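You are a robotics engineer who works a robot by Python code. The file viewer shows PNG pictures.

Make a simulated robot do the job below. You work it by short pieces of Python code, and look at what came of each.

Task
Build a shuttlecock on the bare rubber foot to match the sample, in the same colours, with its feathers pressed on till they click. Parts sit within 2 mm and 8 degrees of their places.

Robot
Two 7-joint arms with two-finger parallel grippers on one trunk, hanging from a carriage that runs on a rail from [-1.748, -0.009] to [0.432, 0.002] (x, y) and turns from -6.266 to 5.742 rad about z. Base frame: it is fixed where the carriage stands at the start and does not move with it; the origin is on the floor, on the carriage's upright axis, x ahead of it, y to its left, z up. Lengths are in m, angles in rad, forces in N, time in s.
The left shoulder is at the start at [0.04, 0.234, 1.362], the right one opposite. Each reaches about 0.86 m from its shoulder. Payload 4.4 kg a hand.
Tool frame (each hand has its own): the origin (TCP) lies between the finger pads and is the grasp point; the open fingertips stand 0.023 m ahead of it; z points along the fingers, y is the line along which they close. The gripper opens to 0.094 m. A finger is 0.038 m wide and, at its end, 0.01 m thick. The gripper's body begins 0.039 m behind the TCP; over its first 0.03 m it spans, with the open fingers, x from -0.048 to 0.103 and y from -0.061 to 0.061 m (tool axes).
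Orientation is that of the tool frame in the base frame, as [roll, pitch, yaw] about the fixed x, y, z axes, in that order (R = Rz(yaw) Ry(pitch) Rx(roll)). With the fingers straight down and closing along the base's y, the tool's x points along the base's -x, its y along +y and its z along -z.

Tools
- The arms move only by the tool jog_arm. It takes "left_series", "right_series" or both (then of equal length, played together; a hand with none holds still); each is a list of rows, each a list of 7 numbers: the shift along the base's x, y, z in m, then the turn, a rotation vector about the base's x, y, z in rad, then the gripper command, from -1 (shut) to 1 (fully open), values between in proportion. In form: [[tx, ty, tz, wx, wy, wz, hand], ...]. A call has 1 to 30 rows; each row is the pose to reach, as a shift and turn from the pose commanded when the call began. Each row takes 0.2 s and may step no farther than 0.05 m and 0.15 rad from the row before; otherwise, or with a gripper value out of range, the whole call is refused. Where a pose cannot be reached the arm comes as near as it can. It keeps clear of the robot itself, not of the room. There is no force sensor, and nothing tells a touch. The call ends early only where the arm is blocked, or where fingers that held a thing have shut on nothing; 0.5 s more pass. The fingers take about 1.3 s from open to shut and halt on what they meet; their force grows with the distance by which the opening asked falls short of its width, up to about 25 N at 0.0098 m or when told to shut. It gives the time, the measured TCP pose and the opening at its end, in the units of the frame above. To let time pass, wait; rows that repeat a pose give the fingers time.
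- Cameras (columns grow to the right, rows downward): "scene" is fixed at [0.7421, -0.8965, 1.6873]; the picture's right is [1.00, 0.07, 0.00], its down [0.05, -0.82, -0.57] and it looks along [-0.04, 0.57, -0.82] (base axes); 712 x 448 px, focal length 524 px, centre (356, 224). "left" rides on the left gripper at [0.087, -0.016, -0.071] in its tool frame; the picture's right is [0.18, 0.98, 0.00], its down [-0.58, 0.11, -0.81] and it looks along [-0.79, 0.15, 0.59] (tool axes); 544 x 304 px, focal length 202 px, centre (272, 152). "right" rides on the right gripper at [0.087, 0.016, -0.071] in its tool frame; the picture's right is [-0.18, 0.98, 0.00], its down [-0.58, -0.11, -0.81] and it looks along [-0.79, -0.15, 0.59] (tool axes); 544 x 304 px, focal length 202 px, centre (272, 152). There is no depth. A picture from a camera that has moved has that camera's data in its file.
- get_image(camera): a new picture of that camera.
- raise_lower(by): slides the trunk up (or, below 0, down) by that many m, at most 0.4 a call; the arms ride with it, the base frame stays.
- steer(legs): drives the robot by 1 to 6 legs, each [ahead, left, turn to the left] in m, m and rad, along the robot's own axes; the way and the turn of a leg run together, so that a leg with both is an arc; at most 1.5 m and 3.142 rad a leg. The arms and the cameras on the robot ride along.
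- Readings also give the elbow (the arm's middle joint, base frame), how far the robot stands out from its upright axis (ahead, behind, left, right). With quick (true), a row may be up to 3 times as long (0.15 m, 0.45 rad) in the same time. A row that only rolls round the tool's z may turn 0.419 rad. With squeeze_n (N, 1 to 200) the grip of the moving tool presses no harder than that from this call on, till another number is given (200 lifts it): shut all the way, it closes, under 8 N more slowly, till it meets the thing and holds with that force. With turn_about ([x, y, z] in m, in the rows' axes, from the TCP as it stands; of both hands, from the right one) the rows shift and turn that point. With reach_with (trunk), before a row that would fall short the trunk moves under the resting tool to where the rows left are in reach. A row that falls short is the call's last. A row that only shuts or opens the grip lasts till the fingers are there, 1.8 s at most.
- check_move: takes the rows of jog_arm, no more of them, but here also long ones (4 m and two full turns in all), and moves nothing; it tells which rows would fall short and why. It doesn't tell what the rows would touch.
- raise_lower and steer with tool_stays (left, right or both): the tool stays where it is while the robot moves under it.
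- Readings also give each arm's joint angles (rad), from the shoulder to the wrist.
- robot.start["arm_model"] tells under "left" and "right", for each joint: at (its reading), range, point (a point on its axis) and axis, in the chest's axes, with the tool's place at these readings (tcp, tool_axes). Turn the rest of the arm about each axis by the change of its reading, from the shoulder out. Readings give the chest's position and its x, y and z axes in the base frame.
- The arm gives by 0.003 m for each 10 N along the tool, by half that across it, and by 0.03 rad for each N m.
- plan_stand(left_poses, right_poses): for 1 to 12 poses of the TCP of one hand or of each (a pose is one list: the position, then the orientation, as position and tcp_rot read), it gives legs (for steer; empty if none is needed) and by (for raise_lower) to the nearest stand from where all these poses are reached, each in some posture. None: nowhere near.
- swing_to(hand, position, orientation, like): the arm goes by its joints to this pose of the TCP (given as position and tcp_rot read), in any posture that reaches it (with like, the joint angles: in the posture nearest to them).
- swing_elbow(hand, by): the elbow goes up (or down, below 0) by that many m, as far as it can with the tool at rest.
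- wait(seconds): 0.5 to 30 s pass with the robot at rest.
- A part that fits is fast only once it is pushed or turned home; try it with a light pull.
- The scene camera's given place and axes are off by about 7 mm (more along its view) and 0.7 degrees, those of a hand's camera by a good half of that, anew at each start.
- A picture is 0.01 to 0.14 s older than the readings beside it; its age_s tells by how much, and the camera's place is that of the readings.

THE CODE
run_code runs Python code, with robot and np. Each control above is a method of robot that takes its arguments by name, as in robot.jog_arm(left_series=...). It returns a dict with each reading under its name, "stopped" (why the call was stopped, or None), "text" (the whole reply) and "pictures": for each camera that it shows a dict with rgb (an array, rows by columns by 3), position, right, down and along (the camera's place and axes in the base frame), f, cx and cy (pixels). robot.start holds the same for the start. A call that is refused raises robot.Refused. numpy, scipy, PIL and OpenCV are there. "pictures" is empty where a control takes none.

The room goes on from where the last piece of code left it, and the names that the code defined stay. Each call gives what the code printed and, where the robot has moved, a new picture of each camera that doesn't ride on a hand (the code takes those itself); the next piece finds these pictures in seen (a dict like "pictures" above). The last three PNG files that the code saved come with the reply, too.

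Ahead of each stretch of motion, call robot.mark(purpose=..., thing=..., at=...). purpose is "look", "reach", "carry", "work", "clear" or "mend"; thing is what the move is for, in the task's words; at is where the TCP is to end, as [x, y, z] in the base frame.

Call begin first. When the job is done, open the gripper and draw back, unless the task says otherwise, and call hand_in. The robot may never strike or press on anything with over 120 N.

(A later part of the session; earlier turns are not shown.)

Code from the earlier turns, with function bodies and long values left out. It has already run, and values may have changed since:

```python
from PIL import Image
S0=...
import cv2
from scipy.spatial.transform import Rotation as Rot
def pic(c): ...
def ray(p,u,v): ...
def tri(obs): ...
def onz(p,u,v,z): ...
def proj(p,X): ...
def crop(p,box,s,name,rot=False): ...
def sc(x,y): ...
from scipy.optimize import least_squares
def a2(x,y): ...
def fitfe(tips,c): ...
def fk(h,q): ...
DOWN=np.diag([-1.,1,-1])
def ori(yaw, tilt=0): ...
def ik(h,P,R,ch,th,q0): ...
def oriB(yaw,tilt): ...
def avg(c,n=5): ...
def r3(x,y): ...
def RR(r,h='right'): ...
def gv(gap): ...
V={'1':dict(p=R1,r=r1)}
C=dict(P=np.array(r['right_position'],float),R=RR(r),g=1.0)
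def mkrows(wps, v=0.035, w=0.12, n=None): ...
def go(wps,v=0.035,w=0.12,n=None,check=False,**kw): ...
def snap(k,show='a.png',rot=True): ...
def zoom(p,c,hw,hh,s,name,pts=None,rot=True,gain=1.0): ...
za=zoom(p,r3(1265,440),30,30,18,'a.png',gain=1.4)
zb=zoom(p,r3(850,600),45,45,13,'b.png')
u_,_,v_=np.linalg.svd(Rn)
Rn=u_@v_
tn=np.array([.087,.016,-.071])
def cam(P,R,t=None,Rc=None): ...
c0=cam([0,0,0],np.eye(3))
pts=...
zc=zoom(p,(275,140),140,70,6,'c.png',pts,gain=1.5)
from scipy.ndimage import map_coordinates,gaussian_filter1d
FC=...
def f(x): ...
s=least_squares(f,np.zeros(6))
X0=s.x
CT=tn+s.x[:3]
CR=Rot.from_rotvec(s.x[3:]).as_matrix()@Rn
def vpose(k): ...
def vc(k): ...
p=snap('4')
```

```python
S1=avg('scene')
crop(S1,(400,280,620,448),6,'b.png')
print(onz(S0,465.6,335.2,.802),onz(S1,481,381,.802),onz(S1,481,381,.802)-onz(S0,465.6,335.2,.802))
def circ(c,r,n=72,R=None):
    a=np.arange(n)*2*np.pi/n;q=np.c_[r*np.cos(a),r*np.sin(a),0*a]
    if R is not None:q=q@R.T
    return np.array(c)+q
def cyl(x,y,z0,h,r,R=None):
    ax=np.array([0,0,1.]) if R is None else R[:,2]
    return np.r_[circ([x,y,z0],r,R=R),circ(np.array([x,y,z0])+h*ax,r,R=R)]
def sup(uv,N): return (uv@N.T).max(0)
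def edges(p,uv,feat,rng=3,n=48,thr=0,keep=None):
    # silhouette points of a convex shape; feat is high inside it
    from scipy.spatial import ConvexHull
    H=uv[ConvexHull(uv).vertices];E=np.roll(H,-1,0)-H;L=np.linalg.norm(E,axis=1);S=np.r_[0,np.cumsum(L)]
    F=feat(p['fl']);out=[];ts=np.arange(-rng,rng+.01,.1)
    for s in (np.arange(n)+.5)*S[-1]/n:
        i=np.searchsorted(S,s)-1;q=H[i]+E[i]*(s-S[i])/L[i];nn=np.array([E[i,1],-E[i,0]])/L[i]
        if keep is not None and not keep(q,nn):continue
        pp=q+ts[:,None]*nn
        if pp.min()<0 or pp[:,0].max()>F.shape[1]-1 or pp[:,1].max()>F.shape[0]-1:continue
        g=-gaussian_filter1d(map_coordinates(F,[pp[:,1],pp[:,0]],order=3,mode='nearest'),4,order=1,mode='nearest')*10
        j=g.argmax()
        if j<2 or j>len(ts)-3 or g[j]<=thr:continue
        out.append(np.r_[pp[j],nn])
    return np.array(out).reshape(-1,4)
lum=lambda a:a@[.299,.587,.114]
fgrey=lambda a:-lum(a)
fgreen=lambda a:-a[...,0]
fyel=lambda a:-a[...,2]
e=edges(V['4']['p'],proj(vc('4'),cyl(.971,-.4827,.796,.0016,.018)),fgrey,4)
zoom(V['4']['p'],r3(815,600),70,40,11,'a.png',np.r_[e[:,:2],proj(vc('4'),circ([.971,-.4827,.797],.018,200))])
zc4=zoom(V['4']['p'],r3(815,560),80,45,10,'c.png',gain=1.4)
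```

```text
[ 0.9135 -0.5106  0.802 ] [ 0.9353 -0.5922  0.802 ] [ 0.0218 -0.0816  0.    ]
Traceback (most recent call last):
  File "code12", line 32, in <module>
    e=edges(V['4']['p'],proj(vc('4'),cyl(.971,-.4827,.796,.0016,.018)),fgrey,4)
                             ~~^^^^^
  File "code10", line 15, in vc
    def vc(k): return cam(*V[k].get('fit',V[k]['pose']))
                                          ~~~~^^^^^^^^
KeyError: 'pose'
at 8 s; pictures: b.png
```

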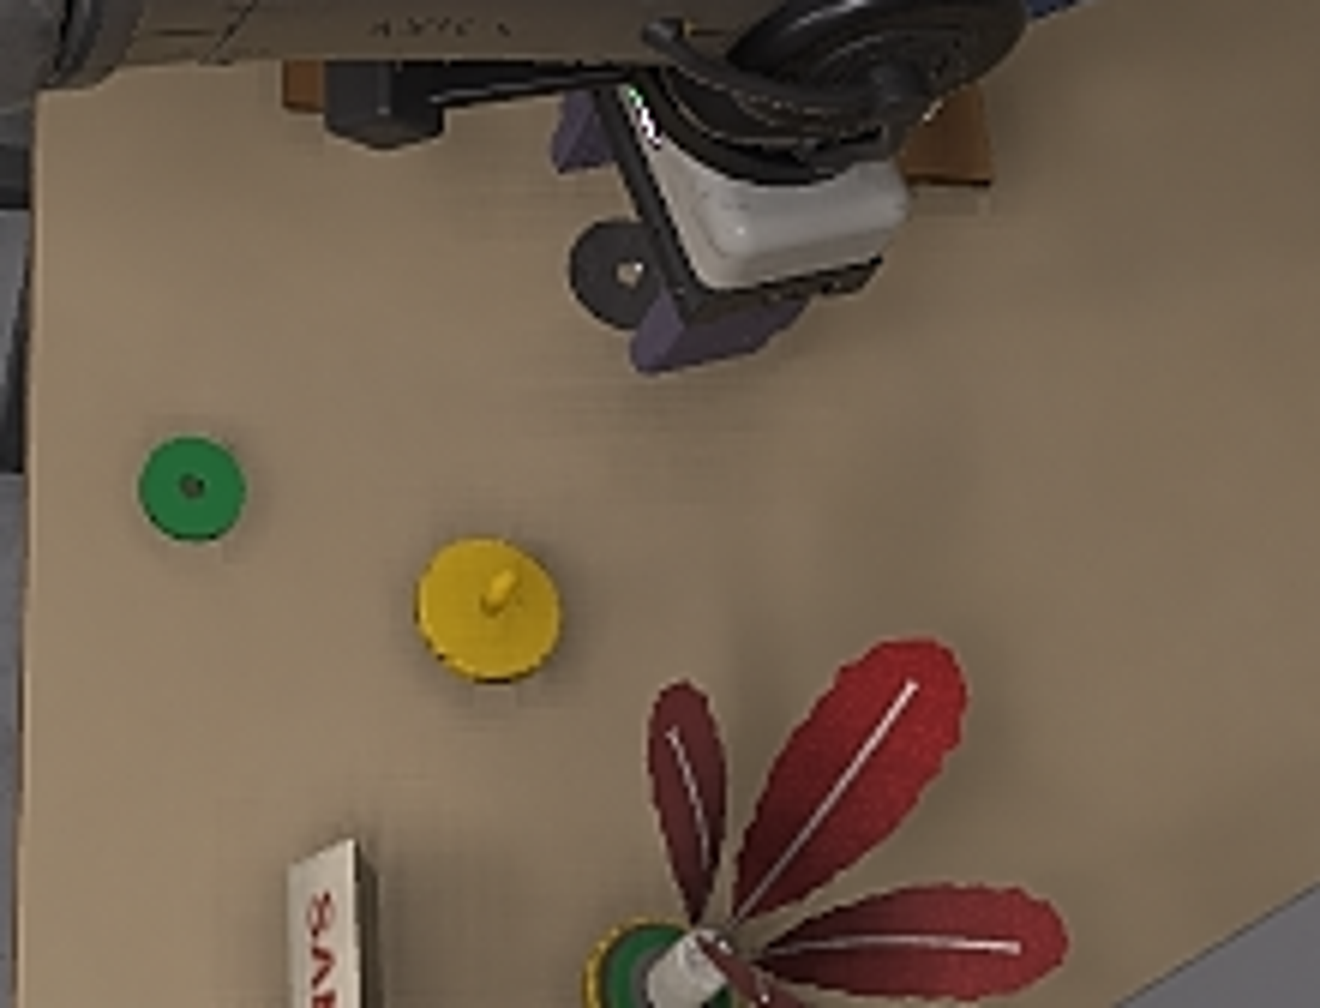

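```python
def snap(k,show='a.png',rot=True):
    p=avg('right');V[k]=dict(p=p,r=C['r'],P=C['P'].copy(),R=C['R'].copy());V[k]['pose']=vpose(k)
    if show: crop(p,(0,0,544,304),3,show,rot)
    return p
V['4']['pose']=vpose('4')
e=edges(V['4']['p'],proj(vc('4'),cyl(.971,-.4827,.796,.0016,.018)),fgrey,4)
zoom(V['4']['p'],r3(815,600),70,40,11,'a.png',np.r_[e[:,:2],proj(vc('4'),circ([.971,-.4827,.797],.018,200))])
c0=cam([0,0,0],np.eye(3))
zc4=zoom(V['4']['p'],r3(815,560),80,45,10,'c.png',[proj(c0,[x,y,.023]) for y in(-.0273,.0273) for x in np.linspace(-.019,.019,6)],gain=1.4)
```

```text
at 8 s; pictures: a.png, c.png
```

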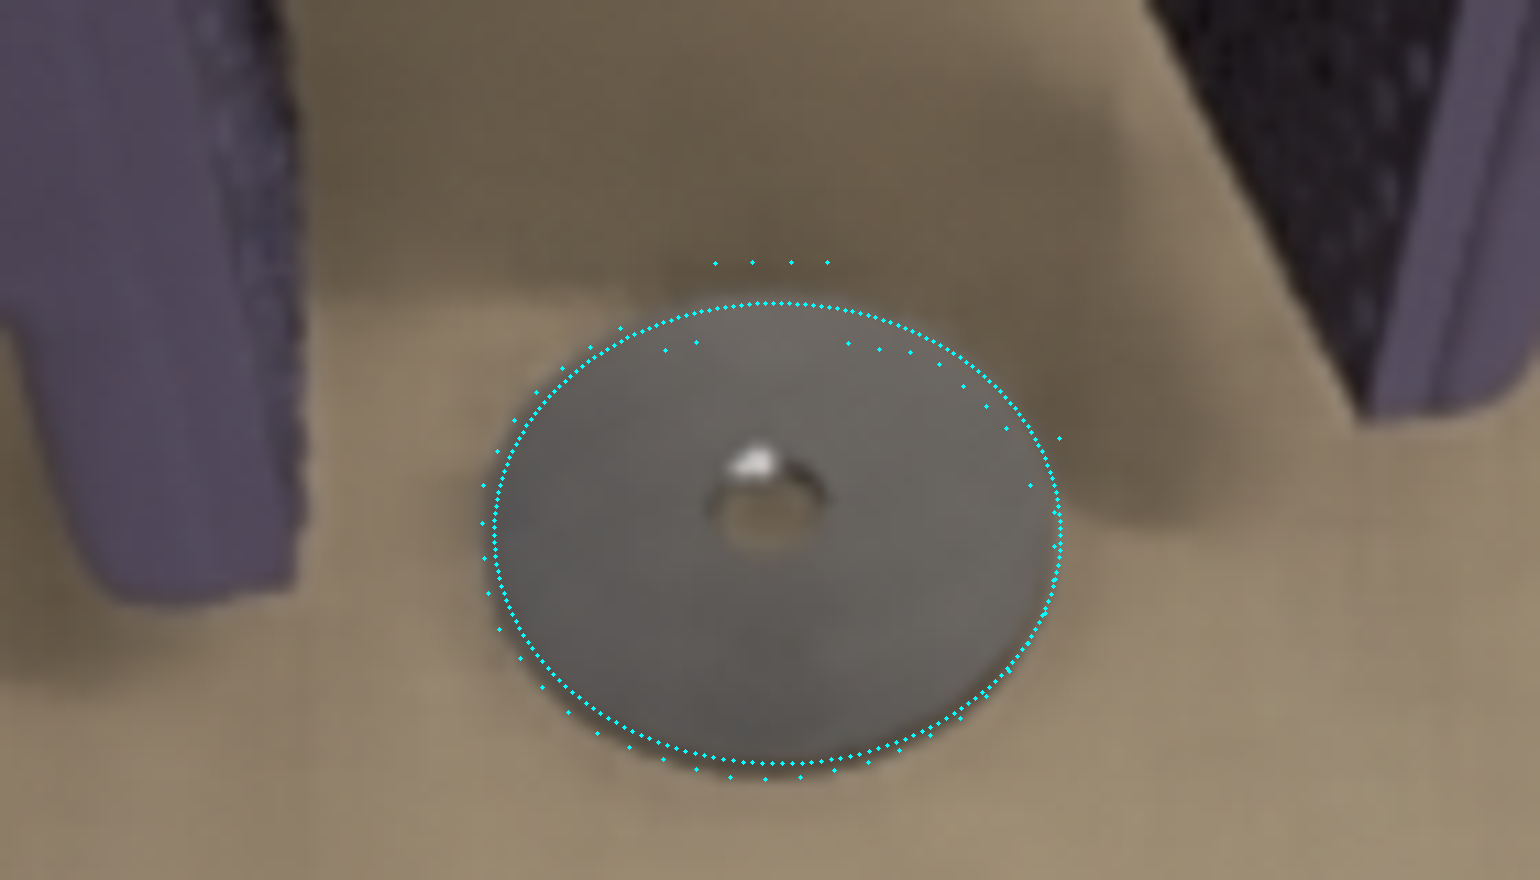

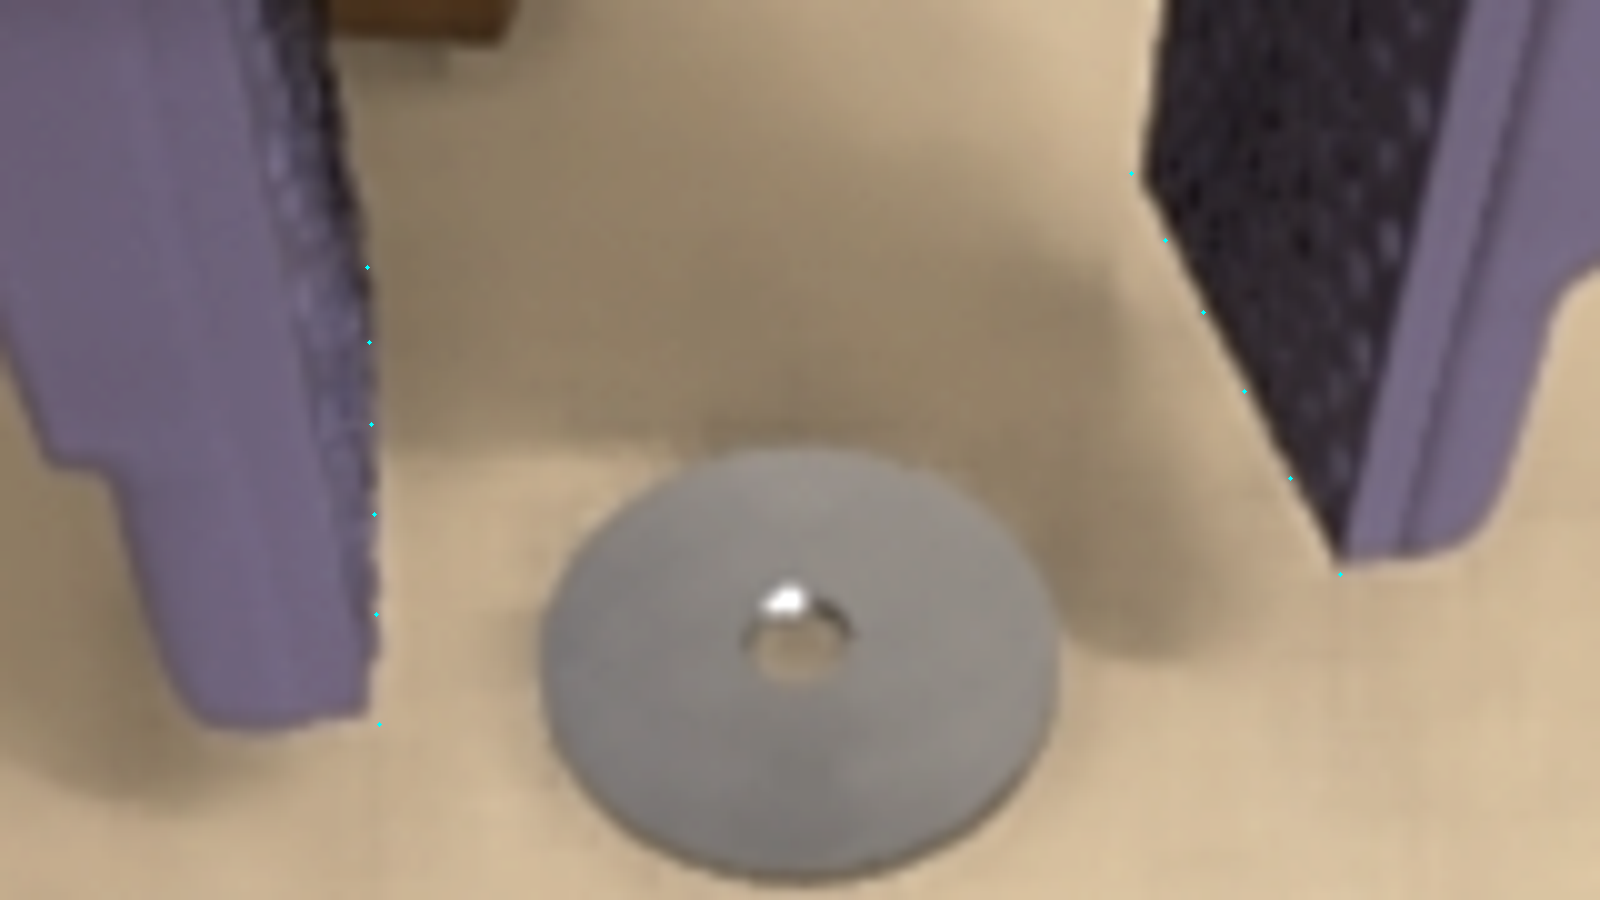

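```python
fgrey=lambda a:100*(a[...,2]-a[...,0])/(a[...,2]+a[...,0]+1)
G=dict(zt=.796,bx=.971,by=-.4823,br=.018,bh=.002,gx=.839,gy=-.562,gr=.0155,gh=.0045,fx=.898,fy=-.509,fr=.021,fh=.005,f2x=.92,f2y=-.59,fw=.019)
SH=dict(big=lambda g:cyl(g['bx'],g['by'],g['zt'],g['bh'],g['br']),green=lambda g:cyl(g['gx'],g['gy'],g['zt'],g['gh'],g['gr']),foot=lambda g:cyl(g['fx'],g['fy'],g['zt'],g['fh'],g['fr']),foot2=lambda g:cyl(g['f2x'],g['f2y'],g['zt'],g['fh'],g['fr']))
FE=dict(big=fgrey,green=fgreen,foot=lambda a:100*(a[...,0]-a[...,2])/(a[...,2]+a[...,0]+1));FE['foot2']=FE['foot']
OB=[('1','big'),('3','big'),('4','big'),('1','green'),('2','green'),('3','green'),('1','foot'),('2','foot'),('3','foot')]
PT={'screw':{'1':r3(1000,741),'2':r3(1033,634),'3':r3(449,805)},
    'c1':{'1':r3(1084,757),'2':r3(1137,654),'3':r3(655,803)},
    'c2':{'1':r3(1065,685),'3':r3(657,645),'4':r3(484,852)},
    'r2a':{'1':r3(827,540),'2':r3(826,439),'3':r3(286,461),'4':r3(249,392)},
    'post':{'1':r3(1209,691),'2':r3(1287,577),'3':r3(906,594)},
    'peg':{'2':r3(862,405),'4':r3(335,327)}}
PX={n:tri([(vc(k),*u) for k,u in o.items()])[0] for n,o in PT.items()}
FC+=[([-.019,-.0273,.023],zc4(1141,182)),([.019,-.0273,.023],zc4(1340,566)),([.019,.0273,.023],zc4(371,716))]
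PRI=dict(bh=(.002,.0004),gh=(.0045,.001),fh=(.005,.001),fw=(.019,.0004))
def BA(iters=2):
    global CT,CR,X0
    for it in range(iters):
        ED=[(k,n,edges(V[k]['p'],proj(vc(k),SH[n](G)),FE[n],2.5,32)) for k,n in OB]
        ks=sorted({k for k,n in OB}|{k for o in PT.values() for k in o});gk=list(G);pk=list(PT)
        x0=np.r_[X0,[G[k] for k in gk],np.zeros(6*len(ks)),np.ravel([PX[n] for n in pk])]
        def un(x):
            g=dict(zip(gk,x[6:6+len(gk)]));d=x[6+len(gk):6+len(gk)+6*len(ks)].reshape(-1,6);px=dict(zip(pk,x[6+len(gk)+6*len(ks):].reshape(-1,3)))
            ps={k:(V[k]['pose'][0]+d[i,:3],Rot.from_rotvec(d[i,3:]).as_matrix()@V[k]['pose'][1]) for i,k in enumerate(ks)}
            return tn+x[:3],Rot.from_rotvec(x[3:6]).as_matrix()@Rn,g,d,px,ps
        def f(x):
            t,Rc,g,d,px,ps=un(x);cs={k:cam(*ps[k],t,Rc) for k in ks};c=cam([0,0,0],np.eye(3),t,Rc)
            o=[x[:3]/.003,x[3:6]/.006,d[:,:3].ravel()/.0005,d[:,3:].ravel()/.001,[(g[k]-m)/s for k,(m,s) in PRI.items()],[(g[k]-G[k])/.05 for k in gk]]
            o+=[(proj(c,[np.sign(X[0])*g['fw'],X[1],X[2]])-np.array(u))/.7 for X,u in FC]
            for k,n,e in ED:
                if len(e):
                    z=((e[:,:2]*e[:,2:]).sum(1)-sup(proj(cs[k],SH[n](g)),e[:,2:]))/.5;o.append(z/np.sqrt(np.sqrt(1+z*z)))
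            o+=[(proj(cs[k],px[n])-np.array(u))/.5 for n in pk for k,u in PT[n].items()]
            return np.concatenate(o)
        s=least_squares(f,x0,x_scale=.001,max_nfev=15)
        CT,CR,g,d,px,ps=un(s.x);X0=s.x[:6];G.update(g);PX.update(px)
        for k in ks:V[k]['fit']=ps[k]
    sd=np.sqrt(np.diag(np.linalg.inv(s.jac.T@s.jac)))
    print('rms',np.sqrt(np.mean(s.fun**2)),'cam',X0,sd[:6]);print({k:(round(float(G[k]),4),round(float(sd[6+i]),4)) for i,k in enumerate(gk)});print(PX);print(ks);print(d*1000)
BA()
```

```text
rms 0.6559297535635805 cam [ 0.0024  0.0022  0.0035  0.0022 -0.0014  0.005 ] [0.0004 0.0003 0.0004 0.0019 0.0027 0.0023]
{'zt': (0.8025, 0.0009), 'bx': (0.9661, 0.0008), 'by': (-0.4826, 0.0004), 'br': (0.0164, 0.0001), 'bh': (0.0014, 0.0003), 'gx': (0.8367, 0.0006), 'gy': (-0.5587, 0.0007), 'gr': (0.0148, 0.0001), 'gh': (0.0038, 0.0004), 'fx': (0.8974, 0.0007), 'fy': (-0.5089, 0.0005), 'fr': (0.0198, 0.0002), 'fh': (0.0035, 0.0005), 'f2x': (0.92, 0.05), 'f2y': (-0.59, 0.05), 'fw': (0.0185, 0.0002)}
{'screw': array([ 0.8747, -0.3872,  0.8057]), 'c1': array([ 0.8678, -0.4359,  0.8022]), 'c2': array([ 0.9141, -0.4361,  0.8045]), 'r2a': array([ 1.0401, -0.277 ,  0.8041]), 'post': array([ 0.8964, -0.5085,  0.8318]), 'peg': array([ 1.0604, -0.3009,  0.8204])}
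['1', '2', '3', '4']
[[ 0.1464  0.1388  0.0604  0.2801 -0.4054 -0.1905]
 [-0.1004 -0.3379 -0.1995 -0.7443  0.6923  0.3496]
 [-0.3067 -0.0516  0.7784 -0.1012 -0.2996 -0.1212]
 [ 0.2606  0.2506 -0.6393  0.3299 -0.0592 -0.1843]]
at 8 s; pictures: none, as the robot has not moved
```

```python
import inspect
def BA(iters=2,verbose=False):
    global CT,CR,X0
    for it in range(iters):
        ED=[(k,n,edges(V[k]['p'],proj(vc(k),SH[n](G)),FE[n],3.5,32,thr=1)) for k,n in OB]
        ks=sorted({k for k,n in OB}|{k for o in PT.values() for k in o});gk=list(G);pk=list(PT)
        x0=np.r_[X0,[G[k] for k in gk],np.zeros(6*len(ks)),np.ravel([PX[n] for n in pk])]
        def un(x):
            g=dict(zip(gk,x[6:6+len(gk)]));d=x[6+len(gk):6+len(gk)+6*len(ks)].reshape(-1,6);px=dict(zip(pk,x[6+len(gk)+6*len(ks):].reshape(-1,3)))
            ps={k:(V[k]['pose'][0]+d[i,:3],Rot.from_rotvec(d[i,3:]).as_matrix()@V[k]['pose'][1]) for i,k in enumerate(ks)}
            return tn+x[:3],Rot.from_rotvec(x[3:6]).as_matrix()@Rn,g,d,px,ps
        def f(x,vb=False):
            t,Rc,g,d,px,ps=un(x);cs={k:cam(*ps[k],t,Rc) for k in ks};c=cam([0,0,0],np.eye(3),t,Rc)
            o=[x[:3]/.003,x[3:6]/.006,d[:,:3].ravel()/.0005,d[:,3:].ravel()/.001,[(g[k]-m)/s for k,(m,s) in PRI.items()],[(g[k]-G[k])/.05 for k in gk]]
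            o+=[(proj(c,[np.sign(X[0])*g['fw'],X[1],X[2]])-np.array(u))/.7 for X,u in FC]
            for k,n,e in ED:
                if len(e):
                    z=((e[:,:2]*e[:,2:]).sum(1)-sup(proj(cs[k],SH[n](g)),e[:,2:]));b=z.mean()
                    if vb:print(k,n,len(z),round(b,2),round(z.std(),2))
                    z=(z-b)/.6;o.append(z/np.sqrt(np.sqrt(1+z*z)));o.append([b/.4])
            o+=[(proj(cs[k],px[n])-np.array(u))/.5 for n in pk for k,u in PT[n].items()]
            if vb:print([(n,k,(proj(cs[k],px[n])-np.array(u)).round(1).tolist()) for n in pk for k,u in PT[n].items()])
            return np.concatenate(o)
        s=least_squares(f,x0,x_scale=.001,max_nfev=15)
        CT,CR,g,d,px,ps=un(s.x);X0=s.x[:6];G.update(g);PX.update(px)
        for k in ks:V[k]['fit']=ps[k]
    sd=np.sqrt(np.diag(np.linalg.inv(s.jac.T@s.jac)));f(s.x,verbose)
    print('rms',np.sqrt(np.mean(s.fun**2)),'cam',X0,sd[:6]);print({k:(round(float(G[k]),4),round(float(sd[6+i]),4)) for i,k in enumerate(gk)});print(PX);print(ks);print(d*1000)
G.update(zt=.797,bx=.971,by=-.4823,br=.018,bh=.002,gx=.839,gy=-.562,gr=.0155,gh=.0045,fx=.899,fy=-.509,fr=.021,fh=.005)
for k in V:V[k].pop('fit',None)
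PT['bighole']={'1':r3(1109,622),'2':r3(1155,521),'3':zb(278,220),'4':zc4(797,637)};PX['bighole']=np.array([.971,-.482,.798])
BA(3,True)
```

```text
1 big 32 -0.92 0.16
3 big 32 -0.52 0.17
4 big 32 0.4 0.3
1 green 32 -0.07 0.43
2 green 32 -0.06 0.51
3 green 29 0.08 0.53
1 foot 32 -0.2 0.34
2 foot 32 -0.32 0.33
3 foot 32 -0.02 0.67
[('screw', '1', [0.4, 0.9]), ('screw', '2', [-0.3, 0.1]), ('screw', '3', [-0.1, -0.4]), ('c1', '1', [-0.1, -0.3]), ('c1', '2', [-0.1, -0.5]), ('c1', '3', [0.2, 0.4]), ('c2', '1', [0.1, 0.1]), ('c2', '3', [0.2, 0.3]), ('c2', '4', [-0.1, -0.2]), ('r2a', '1', [0.1, 0.9]), ('r2a', '2', [-0.6, 0.1]), ('r2a', '3', [0.3, -0.4]), ('r2a', '4', [-0.1, -0.1]), ('post', '1', [-0.1, -0.0]), ('post', '2', [0.1, 0.1]), ('post', '3', [-0.0, -0.1]), ('peg', '2', [0.0, -0.2]), ('peg', '4', [-0.0, 0.1]), ('bighole', '1', [-0.1, -0.3]), ('bighole', '2', [-0.1, 0.0]), ('bighole', '3', [0.3, -0.2]), ('bighole', '4', [-0.1, 0.1])]
rms 0.5071553325740878 cam [ 0.0025  0.0017  0.0034 -0.0016 -0.0019  0.0038] [0.0004 0.0003 0.0004 0.002  0.0027 0.0023]
{'zt': (0.7992, 0.001), 'bx': (0.9692, 0.0009), 'by': (-0.4824, 0.0004), 'br': (0.017, 0.0003), 'bh': (0.0016, 0.0003), 'gx': (0.8379, 0.0007), 'gy': (-0.5598, 0.0007), 'gr': (0.0151, 0.0002), 'gh': (0.0038, 0.0005), 'fx': (0.8991, 0.0007), 'fy': (-0.5094, 0.0005), 'fr': (0.0202, 0.0003), 'fh': (0.0041, 0.0006), 'f2x': (0.92, 0.05), 'f2y': (-0.59, 0.05), 'fw': (0.0185, 0.0002)}
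{'screw': array([ 0.875 , -0.3865,  0.8048]), 'c1': array([ 0.8683, -0.4354,  0.8009]), 'c2': array([ 0.9144, -0.4356,  0.8038]), 'r2a': array([ 1.0402, -0.2761,  0.8045]), 'post': array([ 0.8974, -0.5086,  0.83  ]), 'peg': array([ 1.0609, -0.3   ,  0.8209]), 'bighole': array([ 0.9693, -0.4822,  0.8002])}
['1', '2', '3', '4']
[[ 0.1462 -0.0311  0.1597  0.0881 -0.2942 -0.3659]
 [-0.2234 -0.1459 -0.2917 -0.0576  0.5067 -0.1375]
 [-0.1088  0.1222  0.2387 -0.0156 -0.2394  0.333 ]
 [ 0.186   0.0547 -0.1066 -0.0462 -0.0445  0.0037]]
at 8 s; pictures: none, as the robot has not moved
```

```python
robot.mark(purpose='reach',thing='large washer',at=[.9695,-.4822,.822])
r=go([([.9695,-.4822,.822],ori(.3),gv(.046))],n=4)
p=snap('5',None)
zoom(p,r3(815,560),80,45,10,'a.png',proj(vc('5'),circ([G['bx'],G['by'],G['zt']+G['bh']],G['br'])),gain=1.4)
print(V['5']['pose'])
```

```text
stopped None t 9.7 pos [0.9697, -0.4836, 0.8242] err mm [ 0.2 -1.4  2.2] rot err [-0.0006 -0.0002  0.0006] gap 0.0465 q [0.197, 1.115, -0.445, 1.326, 1.173, -1.267, -0.087] chest [0.4249, 0.0019, 1.2615]
(array([ 0.9691, -0.4837,  0.8231]), array([[-0.9553, -0.2957, -0.0005],
       [-0.2957,  0.9553,  0.0002],
       [ 0.0004,  0.0004, -1.    ]]))
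at 10 s; pictures: scene, a.png
```

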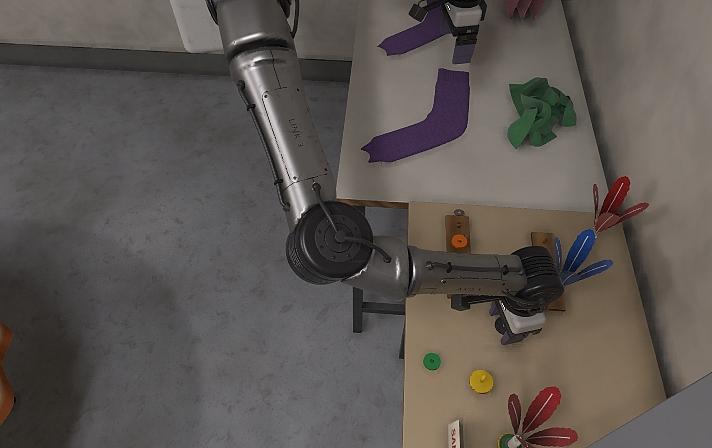

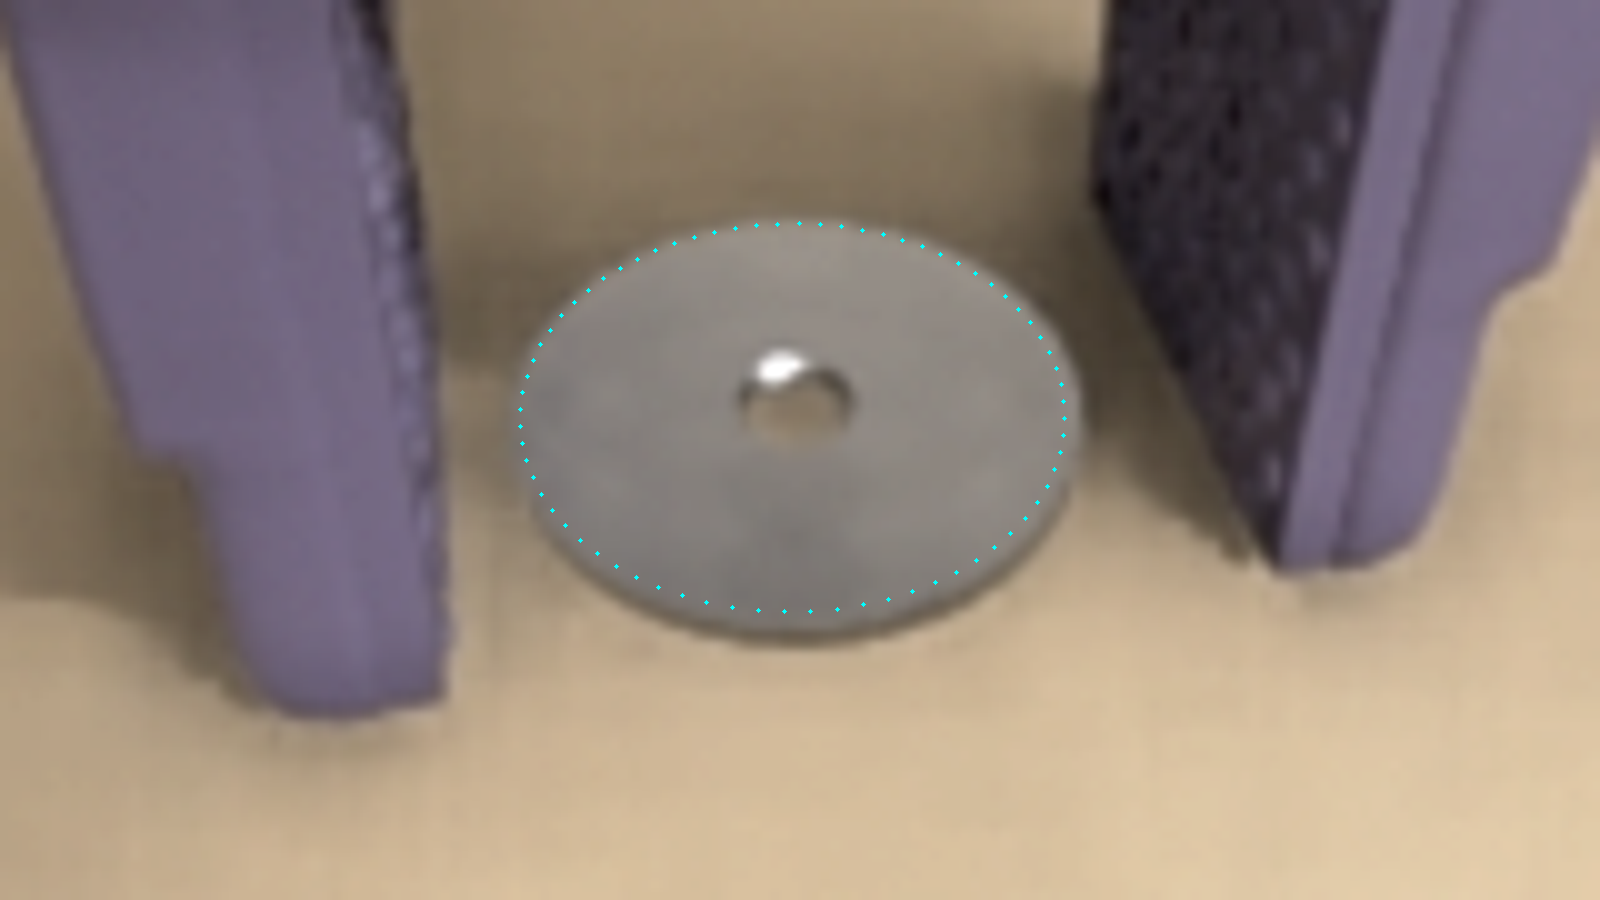

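```python
def fkpose(r,h='right'):
    p,R,_=fk(h,r[h+'_joint angles']);A=np.array(r['chest axes']).T
    return A@p+r['chest position'],A@R
for k in V:
    P,R=fkpose(V[k]['r']);print(k,(P-V[k]['pose'][0])*1000,Rot.from_matrix(R@V[k]['pose'][1].T).as_rotvec()*1000,(P-V[k].get('P',P))*1000)
def fitdisc(k,c,x0,r,h,feat,fix=None,rng=3,keep=None,tilt=False,show=None,n=48):
    # fit centre of the bottom face (and radius when z is fixed) in the frame of camera c
    x=np.r_[x0,r,0,0].astype(float);free=[0,1,2] if fix is None else ([0,1,3] if fix=='z' else [0,1])
    if tilt:free=free+[4,5]
    sh=lambda x:cyl(x[0],x[1],x[2],h,x[3],Rot.from_rotvec([x[4],x[5],0]).as_matrix())
    for it in range(3):
        e=edges(V[k]['p'],proj(c,sh(x)),feat,rng if it==0 else 2.5,n,thr=1,keep=keep)
        def f(y):
            z=x.copy();z[free]=y;return (e[:,:2]*e[:,2:]).sum(1)-sup(proj(c,sh(z)),e[:,2:])
        s=least_squares(f,x[free],loss='soft_l1',f_scale=.3,x_scale=.001);x[free]=s.x
    if show:
        cc=proj(c,x[:3]);zoom(V[k]['p'],cc,50,40,12,show,np.r_[e[:,:2]],gain=1.3)
    return x,round(float(np.std(s.fun)),2),len(e)
for k in '345':
    print(k,fitdisc(k,cam(*V[k]['pose']),[.9695,-.4822,.799],.018,.0016,fgrey),V[k]['pose'][0])
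    print(k,fitdisc(k,cam(*V[k]['pose']),[.9695,-.4822,.799],.018,.0016,fgrey,'z'))
print(fitdisc('5',cam([0,0,0],DOWN),[0,0,-.023],.018,.0016,fgrey,'z',tilt=True,show='a.png'))
```

```text
1 [ 1.0458 -1.438   1.0384] [ 0.0992  0.7461 -0.22  ] [0. 0. 0.]
2 [-0.9238 -1.059  -0.1783] [-0.1614  2.4748 -2.2651] [0. 0. 0.]
3 [-0.1937 -0.7591 -0.7428] [ 1.4366  2.3292 -0.2738] [-0.9416 -0.9223 -1.3576]
4 [ 0.5751 -0.5428  0.3827] [ 0.2272 -0.4889 -0.5483] [ 0.0463 -0.8739 -0.8472]
5 [-0.1768  0.224  -0.8302] [-0.5152  1.2606  0.1597] [-0.5747 -1.2464  0.2487]
3 (array([ 0.9886, -0.4848,  0.7812,  0.018 ,  0.    ,  0.    ]), 0.19, 48) [ 0.8793 -0.4802  0.8944]
3 (array([ 0.9691, -0.4825,  0.799 ,  0.0162,  0.    ,  0.    ]), 0.21, 48)
4 (array([ 0.9725, -0.4821,  0.795 ,  0.018 ,  0.    ,  0.    ]), 0.33, 48) [ 0.9705 -0.483   0.8438]
4 (array([ 0.9693, -0.4825,  0.799 ,  0.0174,  0.    ,  0.    ]), 0.33, 48)
5 (array([ 0.972 , -0.4823,  0.7969,  0.018 ,  0.    ,  0.    ]), 0.35, 48) [ 0.9691 -0.4837  0.8231]
5 (array([ 0.9699, -0.4826,  0.799 ,  0.0176,  0.    ,  0.    ]), 0.37, 48)
(array([ 0.    ,  0.001 , -0.023 ,  0.0177, -0.0022,  0.0328]), 0.19, 48)
at 10 s; pictures: a.png
```

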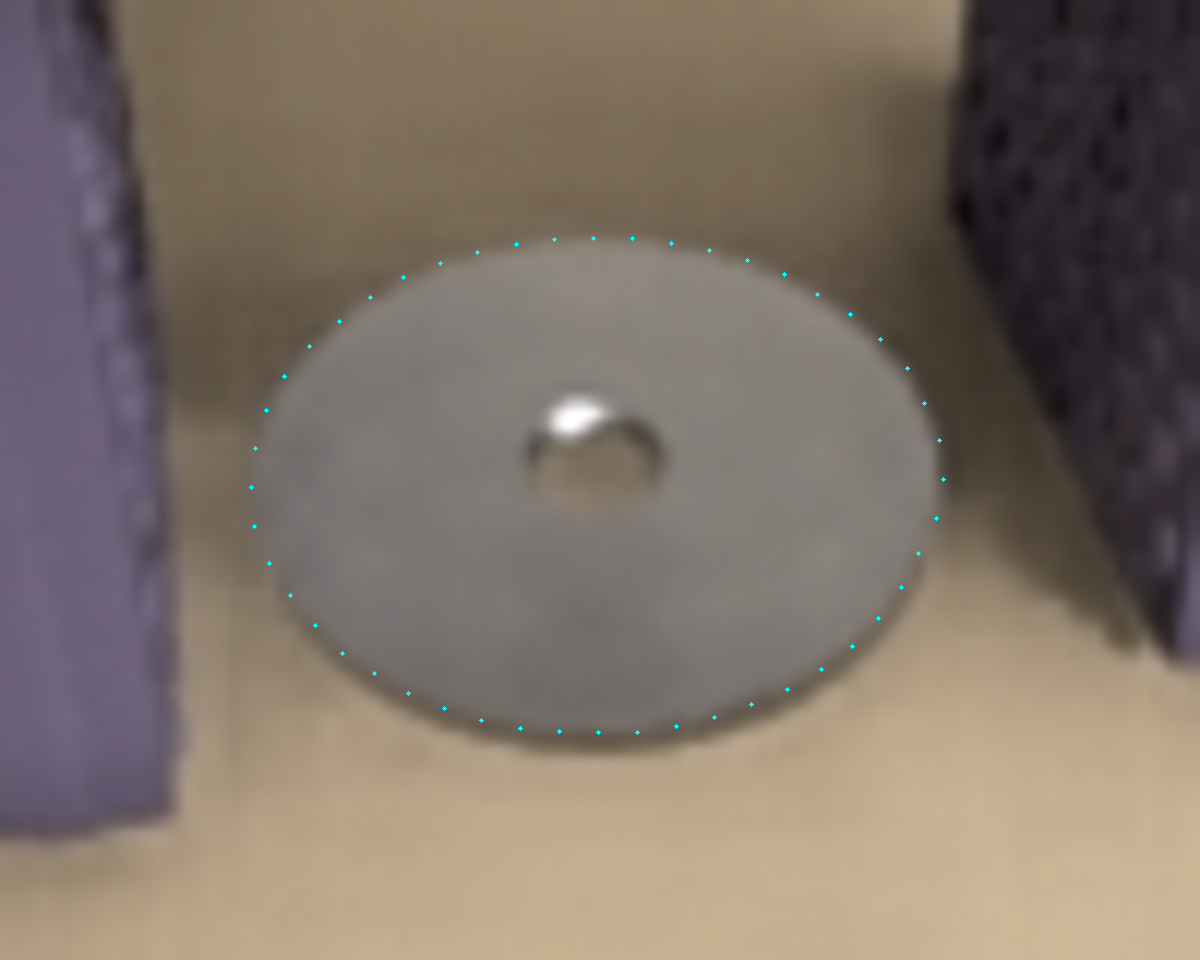

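```python
robot.mark(purpose='reach',thing='large washer',at=[.9695,-.4822,.8225])
r=go([([.9695,-.4820,.8225],ori(.3),gv(.024))],n=3,squeeze_n=12)
p=snap('6',None)
zoom(p,r3(815,560),80,45,10,'a.png',gain=1.4)
print(V['6']['pose'][0],fkpose(r)[0])
for k in '3456':
    print(k,fitdisc(k,cam(*V[k]['pose']),[.9695,-.4822,.8015],.018,0,fgrey,'z',tilt=True,keep=lambda q,n:k!='6' or abs(n[0])<.85))
```

```text
stopped None t 11.2 pos [0.9698, -0.4836, 0.8242] err mm [ 0.3 -1.6  1.7] rot err [-0.0006 -0.0002 -0.0004] gap 0.0345 q [0.199, 1.115, -0.443, 1.325, 1.173, -1.267, -0.087] chest [0.4247, 0.002, 1.2614]
[ 0.9692 -0.4837  0.823 ] [ 0.97   -0.4836  0.8232]
3 (array([ 0.9673, -0.4823,  0.8015,  0.0165, -0.0132, -0.002 ]), 0.1, 48)
4 (array([ 0.968 , -0.4826,  0.8015,  0.0172, -0.026 , -0.0425]), 0.19, 48)
5 (array([ 0.9683, -0.4828,  0.8015,  0.0178, -0.0068, -0.0074]), 0.16, 48)
6 (array([ 0.9688, -0.4836,  0.8015,  0.0177, -0.0066, -0.0121]), 0.24, 36)
at 11 s; pictures: scene, a.png
```

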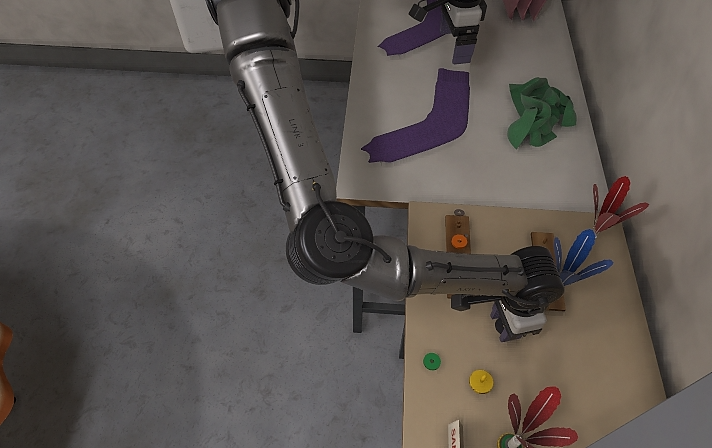

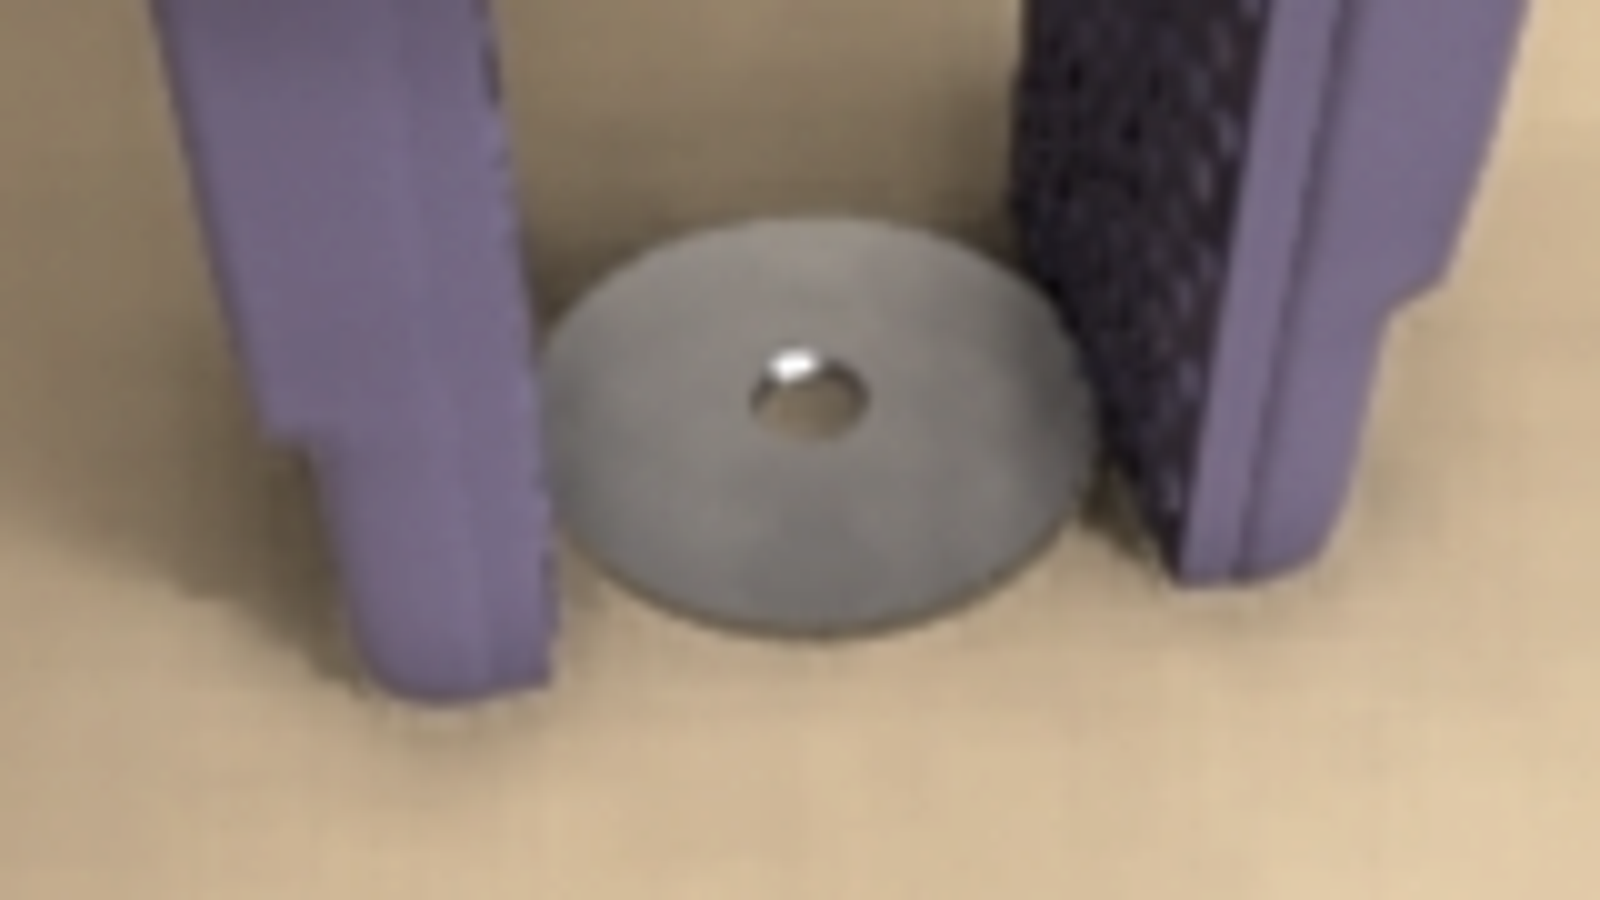

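```python
SH['big']=lambda g:circ([g['bx'],g['by'],g['zt']+g['bh']],g['br'])
OB.append(('5','big'));PRI['zt']=(.800,.0005);PRI['br']=(.0175,.0002)
BA(2)
SP=[([G['gx'],G['gy'],G['zt']+G['gh']],sc(210,1005)),([G['bx'],G['by'],G['zt']+.001],sc(574,828)),(PX['post'],sc(394,848)),(PX['screw'],sc(306,574)),(PX['c1'],sc(287,690)),(PX['c2'],sc(413,694)),(PX['r2a'],sc(709,361)),(PX['peg'],sc(783,394))]
def scam(x):
    M=Rot.from_rotvec(x[3:]).as_matrix();q=dict(S0);q['position']=S0['position']+x[:3]
    for k in('right','down','along'):q[k]=M@S0[k]
    return q
s=least_squares(lambda x:np.concatenate([(proj(scam(x),X)-np.array(u))/.4 for X,u in SP]+[x[:3]/.006,x[3:]/.012]),np.zeros(6));print(s.x,s.fun)
SC=scam(s.x)
print('foot',onz(SC,400+490/6-.5,280+607/6-.5,.805))
smp=tri([(vc('1'),*r3(1470,600)),(vc('2'),*r3(1584,481)),(vc('3'),*za(805,100))]);print('sample',smp)
print(tri([(vc('1'),*r3(1504,410)),(SC,*sc(615,1168))]),tri([(vc('1'),*r3(1603,397)),(SC,*sc(835,1135))]),tri([(vc('1'),*r3(1504,410)),(SC,*sc(835,1135))]))
print([onz(SC,*sc(*u),.975) for u in[(615,1168),(835,1135),(938,1387)]])
print('red',tri([(vc('1'),*r3(850,432)),(vc('2'),*r3(855,336)),(SC,*sc(1018,385))]),onz(vc('1'),*r3(850,463),.8),onz(vc('2'),*r3(854,375),.8))
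go([([.9695,-.484,.85],ori(.3),C['g']),([.94,-.53,.875],ori(-.7),C['g']),([.92,-.59,.875],ori(-1.2),C['g'])],check=True)
```

```text
rms 0.5110978279450822 cam [ 0.0026  0.0019  0.0034 -0.0006 -0.0022  0.0046] [0.0004 0.0003 0.0004 0.0018 0.0025 0.0022]
{'zt': (0.7998, 0.0004), 'bx': (0.9683, 0.0006), 'by': (-0.4826, 0.0004), 'br': (0.0174, 0.0001), 'bh': (0.0016, 0.0004), 'gx': (0.8377, 0.0006), 'gy': (-0.5599, 0.0006), 'gr': (0.0151, 0.0002), 'gh': (0.0038, 0.0005), 'fx': (0.899, 0.0006), 'fy': (-0.5096, 0.0005), 'fr': (0.0201, 0.0003), 'fh': (0.0042, 0.0006), 'f2x': (0.92, 0.05), 'f2y': (-0.59, 0.05), 'fw': (0.0185, 0.0002)}
{'screw': array([ 0.8749, -0.3868,  0.8053]), 'c1': array([ 0.8681, -0.4356,  0.8014]), 'c2': array([ 0.9141, -0.4358,  0.8044]), 'r2a': array([ 1.04  , -0.2765,  0.8049]), 'post': array([ 0.8972, -0.5087,  0.8306]), 'peg': array([ 1.0606, -0.3004,  0.8212]), 'bighole': array([ 0.9686, -0.4823,  0.8011])}
['1', '2', '3', '4', '5']
[[ 0.1805 -0.0654  0.1379  0.0769 -0.3509 -0.421 ]
 [-0.1563 -0.1936 -0.2716 -0.1427  0.4745 -0.0839]
 [-0.1506 -0.0176  0.5374 -0.0946 -0.243   0.3649]
 [ 0.0945  0.059   0.0045  0.0196  0.0214 -0.0639]
 [ 0.0321  0.2175 -0.1584  0.0643  0.0311 -0.0037]]
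[-0.0057  0.0016 -0.0064  0.0023  0.0048  0.0101] [ 0.31    0.1927 -1.2275 -0.3359 -1.7229 -0.41    0.0611 -0.4381  1.4495
  0.6134  1.2896  1.1114  0.5789  0.4263 -0.7078 -1.1334 -0.9563  0.2722
 -1.0706  0.1944  0.4001  0.8404]
foot [ 0.9205 -0.5894  0.805 ]
sample (array([ 0.9621, -0.6936,  0.8485]), [np.float64(0.0002028944977505229), np.float64(0.0009267883501606126), np.float64(0.000775197826209798)])
(array([ 0.9486, -0.6467,  0.9754]), [np.float64(0.02601286906225477), np.float64(0.026012869062254626)]) (array([ 0.9684, -0.6631,  1.0018]), [np.float64(0.00812792696246584), np.float64(0.008127926962466062)]) (array([ 0.984 , -0.6503,  0.9772]), [np.float64(0.0007928688223153258), np.float64(0.0007928688223155306)])
[array([ 0.9256, -0.6625,  0.975 ]), array([ 0.9855, -0.6491,  0.975 ]), array([ 1.0026, -0.7126,  0.975 ])]
red (array([ 1.1503, -0.2947,  0.8338]), [np.float64(0.002676773544070807), np.float64(0.0013938792012962063), np.float64(0.004063904740435386)]) [ 1.1503 -0.2942  0.8   ] [ 1.1465 -0.2943  0.8   ]
17 every row is in reach
at 11 s; pictures: scene
```

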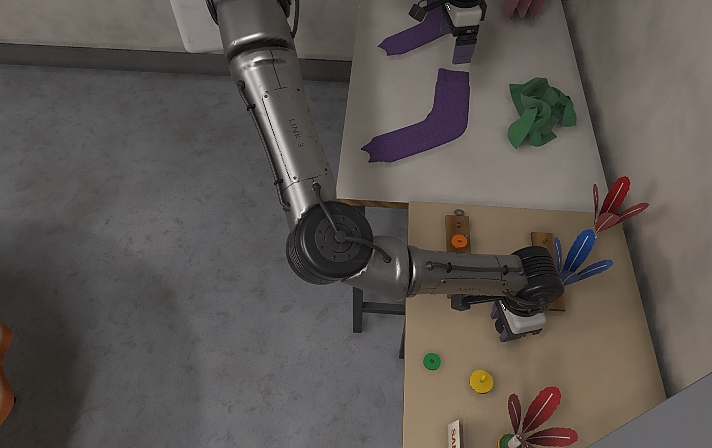

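```python
robot.mark(purpose='carry',thing='large washer onto the rubber foot',at=[.9205,-.589,.829])
g=C['g']
r=go([([.968,-.484,.842],ori(.27),g),([.94,-.535,.876],ori(-.65),g),([.9205,-.588,.876],ori(-1.2),g)])
p=snap('7')
zoom(p,r3(815,600),70,55,10,'b.png',gain=1.3)
```

```text
stopped None t 14.9 pos [0.9207, -0.5894, 0.8748] err mm [ 0.2 -1.4 -1.2] rot err [ 0.0017 -0.0043 -0.0056] gap 0.0345 q [-0.23, 1.342, -0.124, 1.328, 1.429, -1.171, 1.227] chest [0.4246, 0.0021, 1.2613]
at 15 s; pictures: scene, a.png, b.png
```

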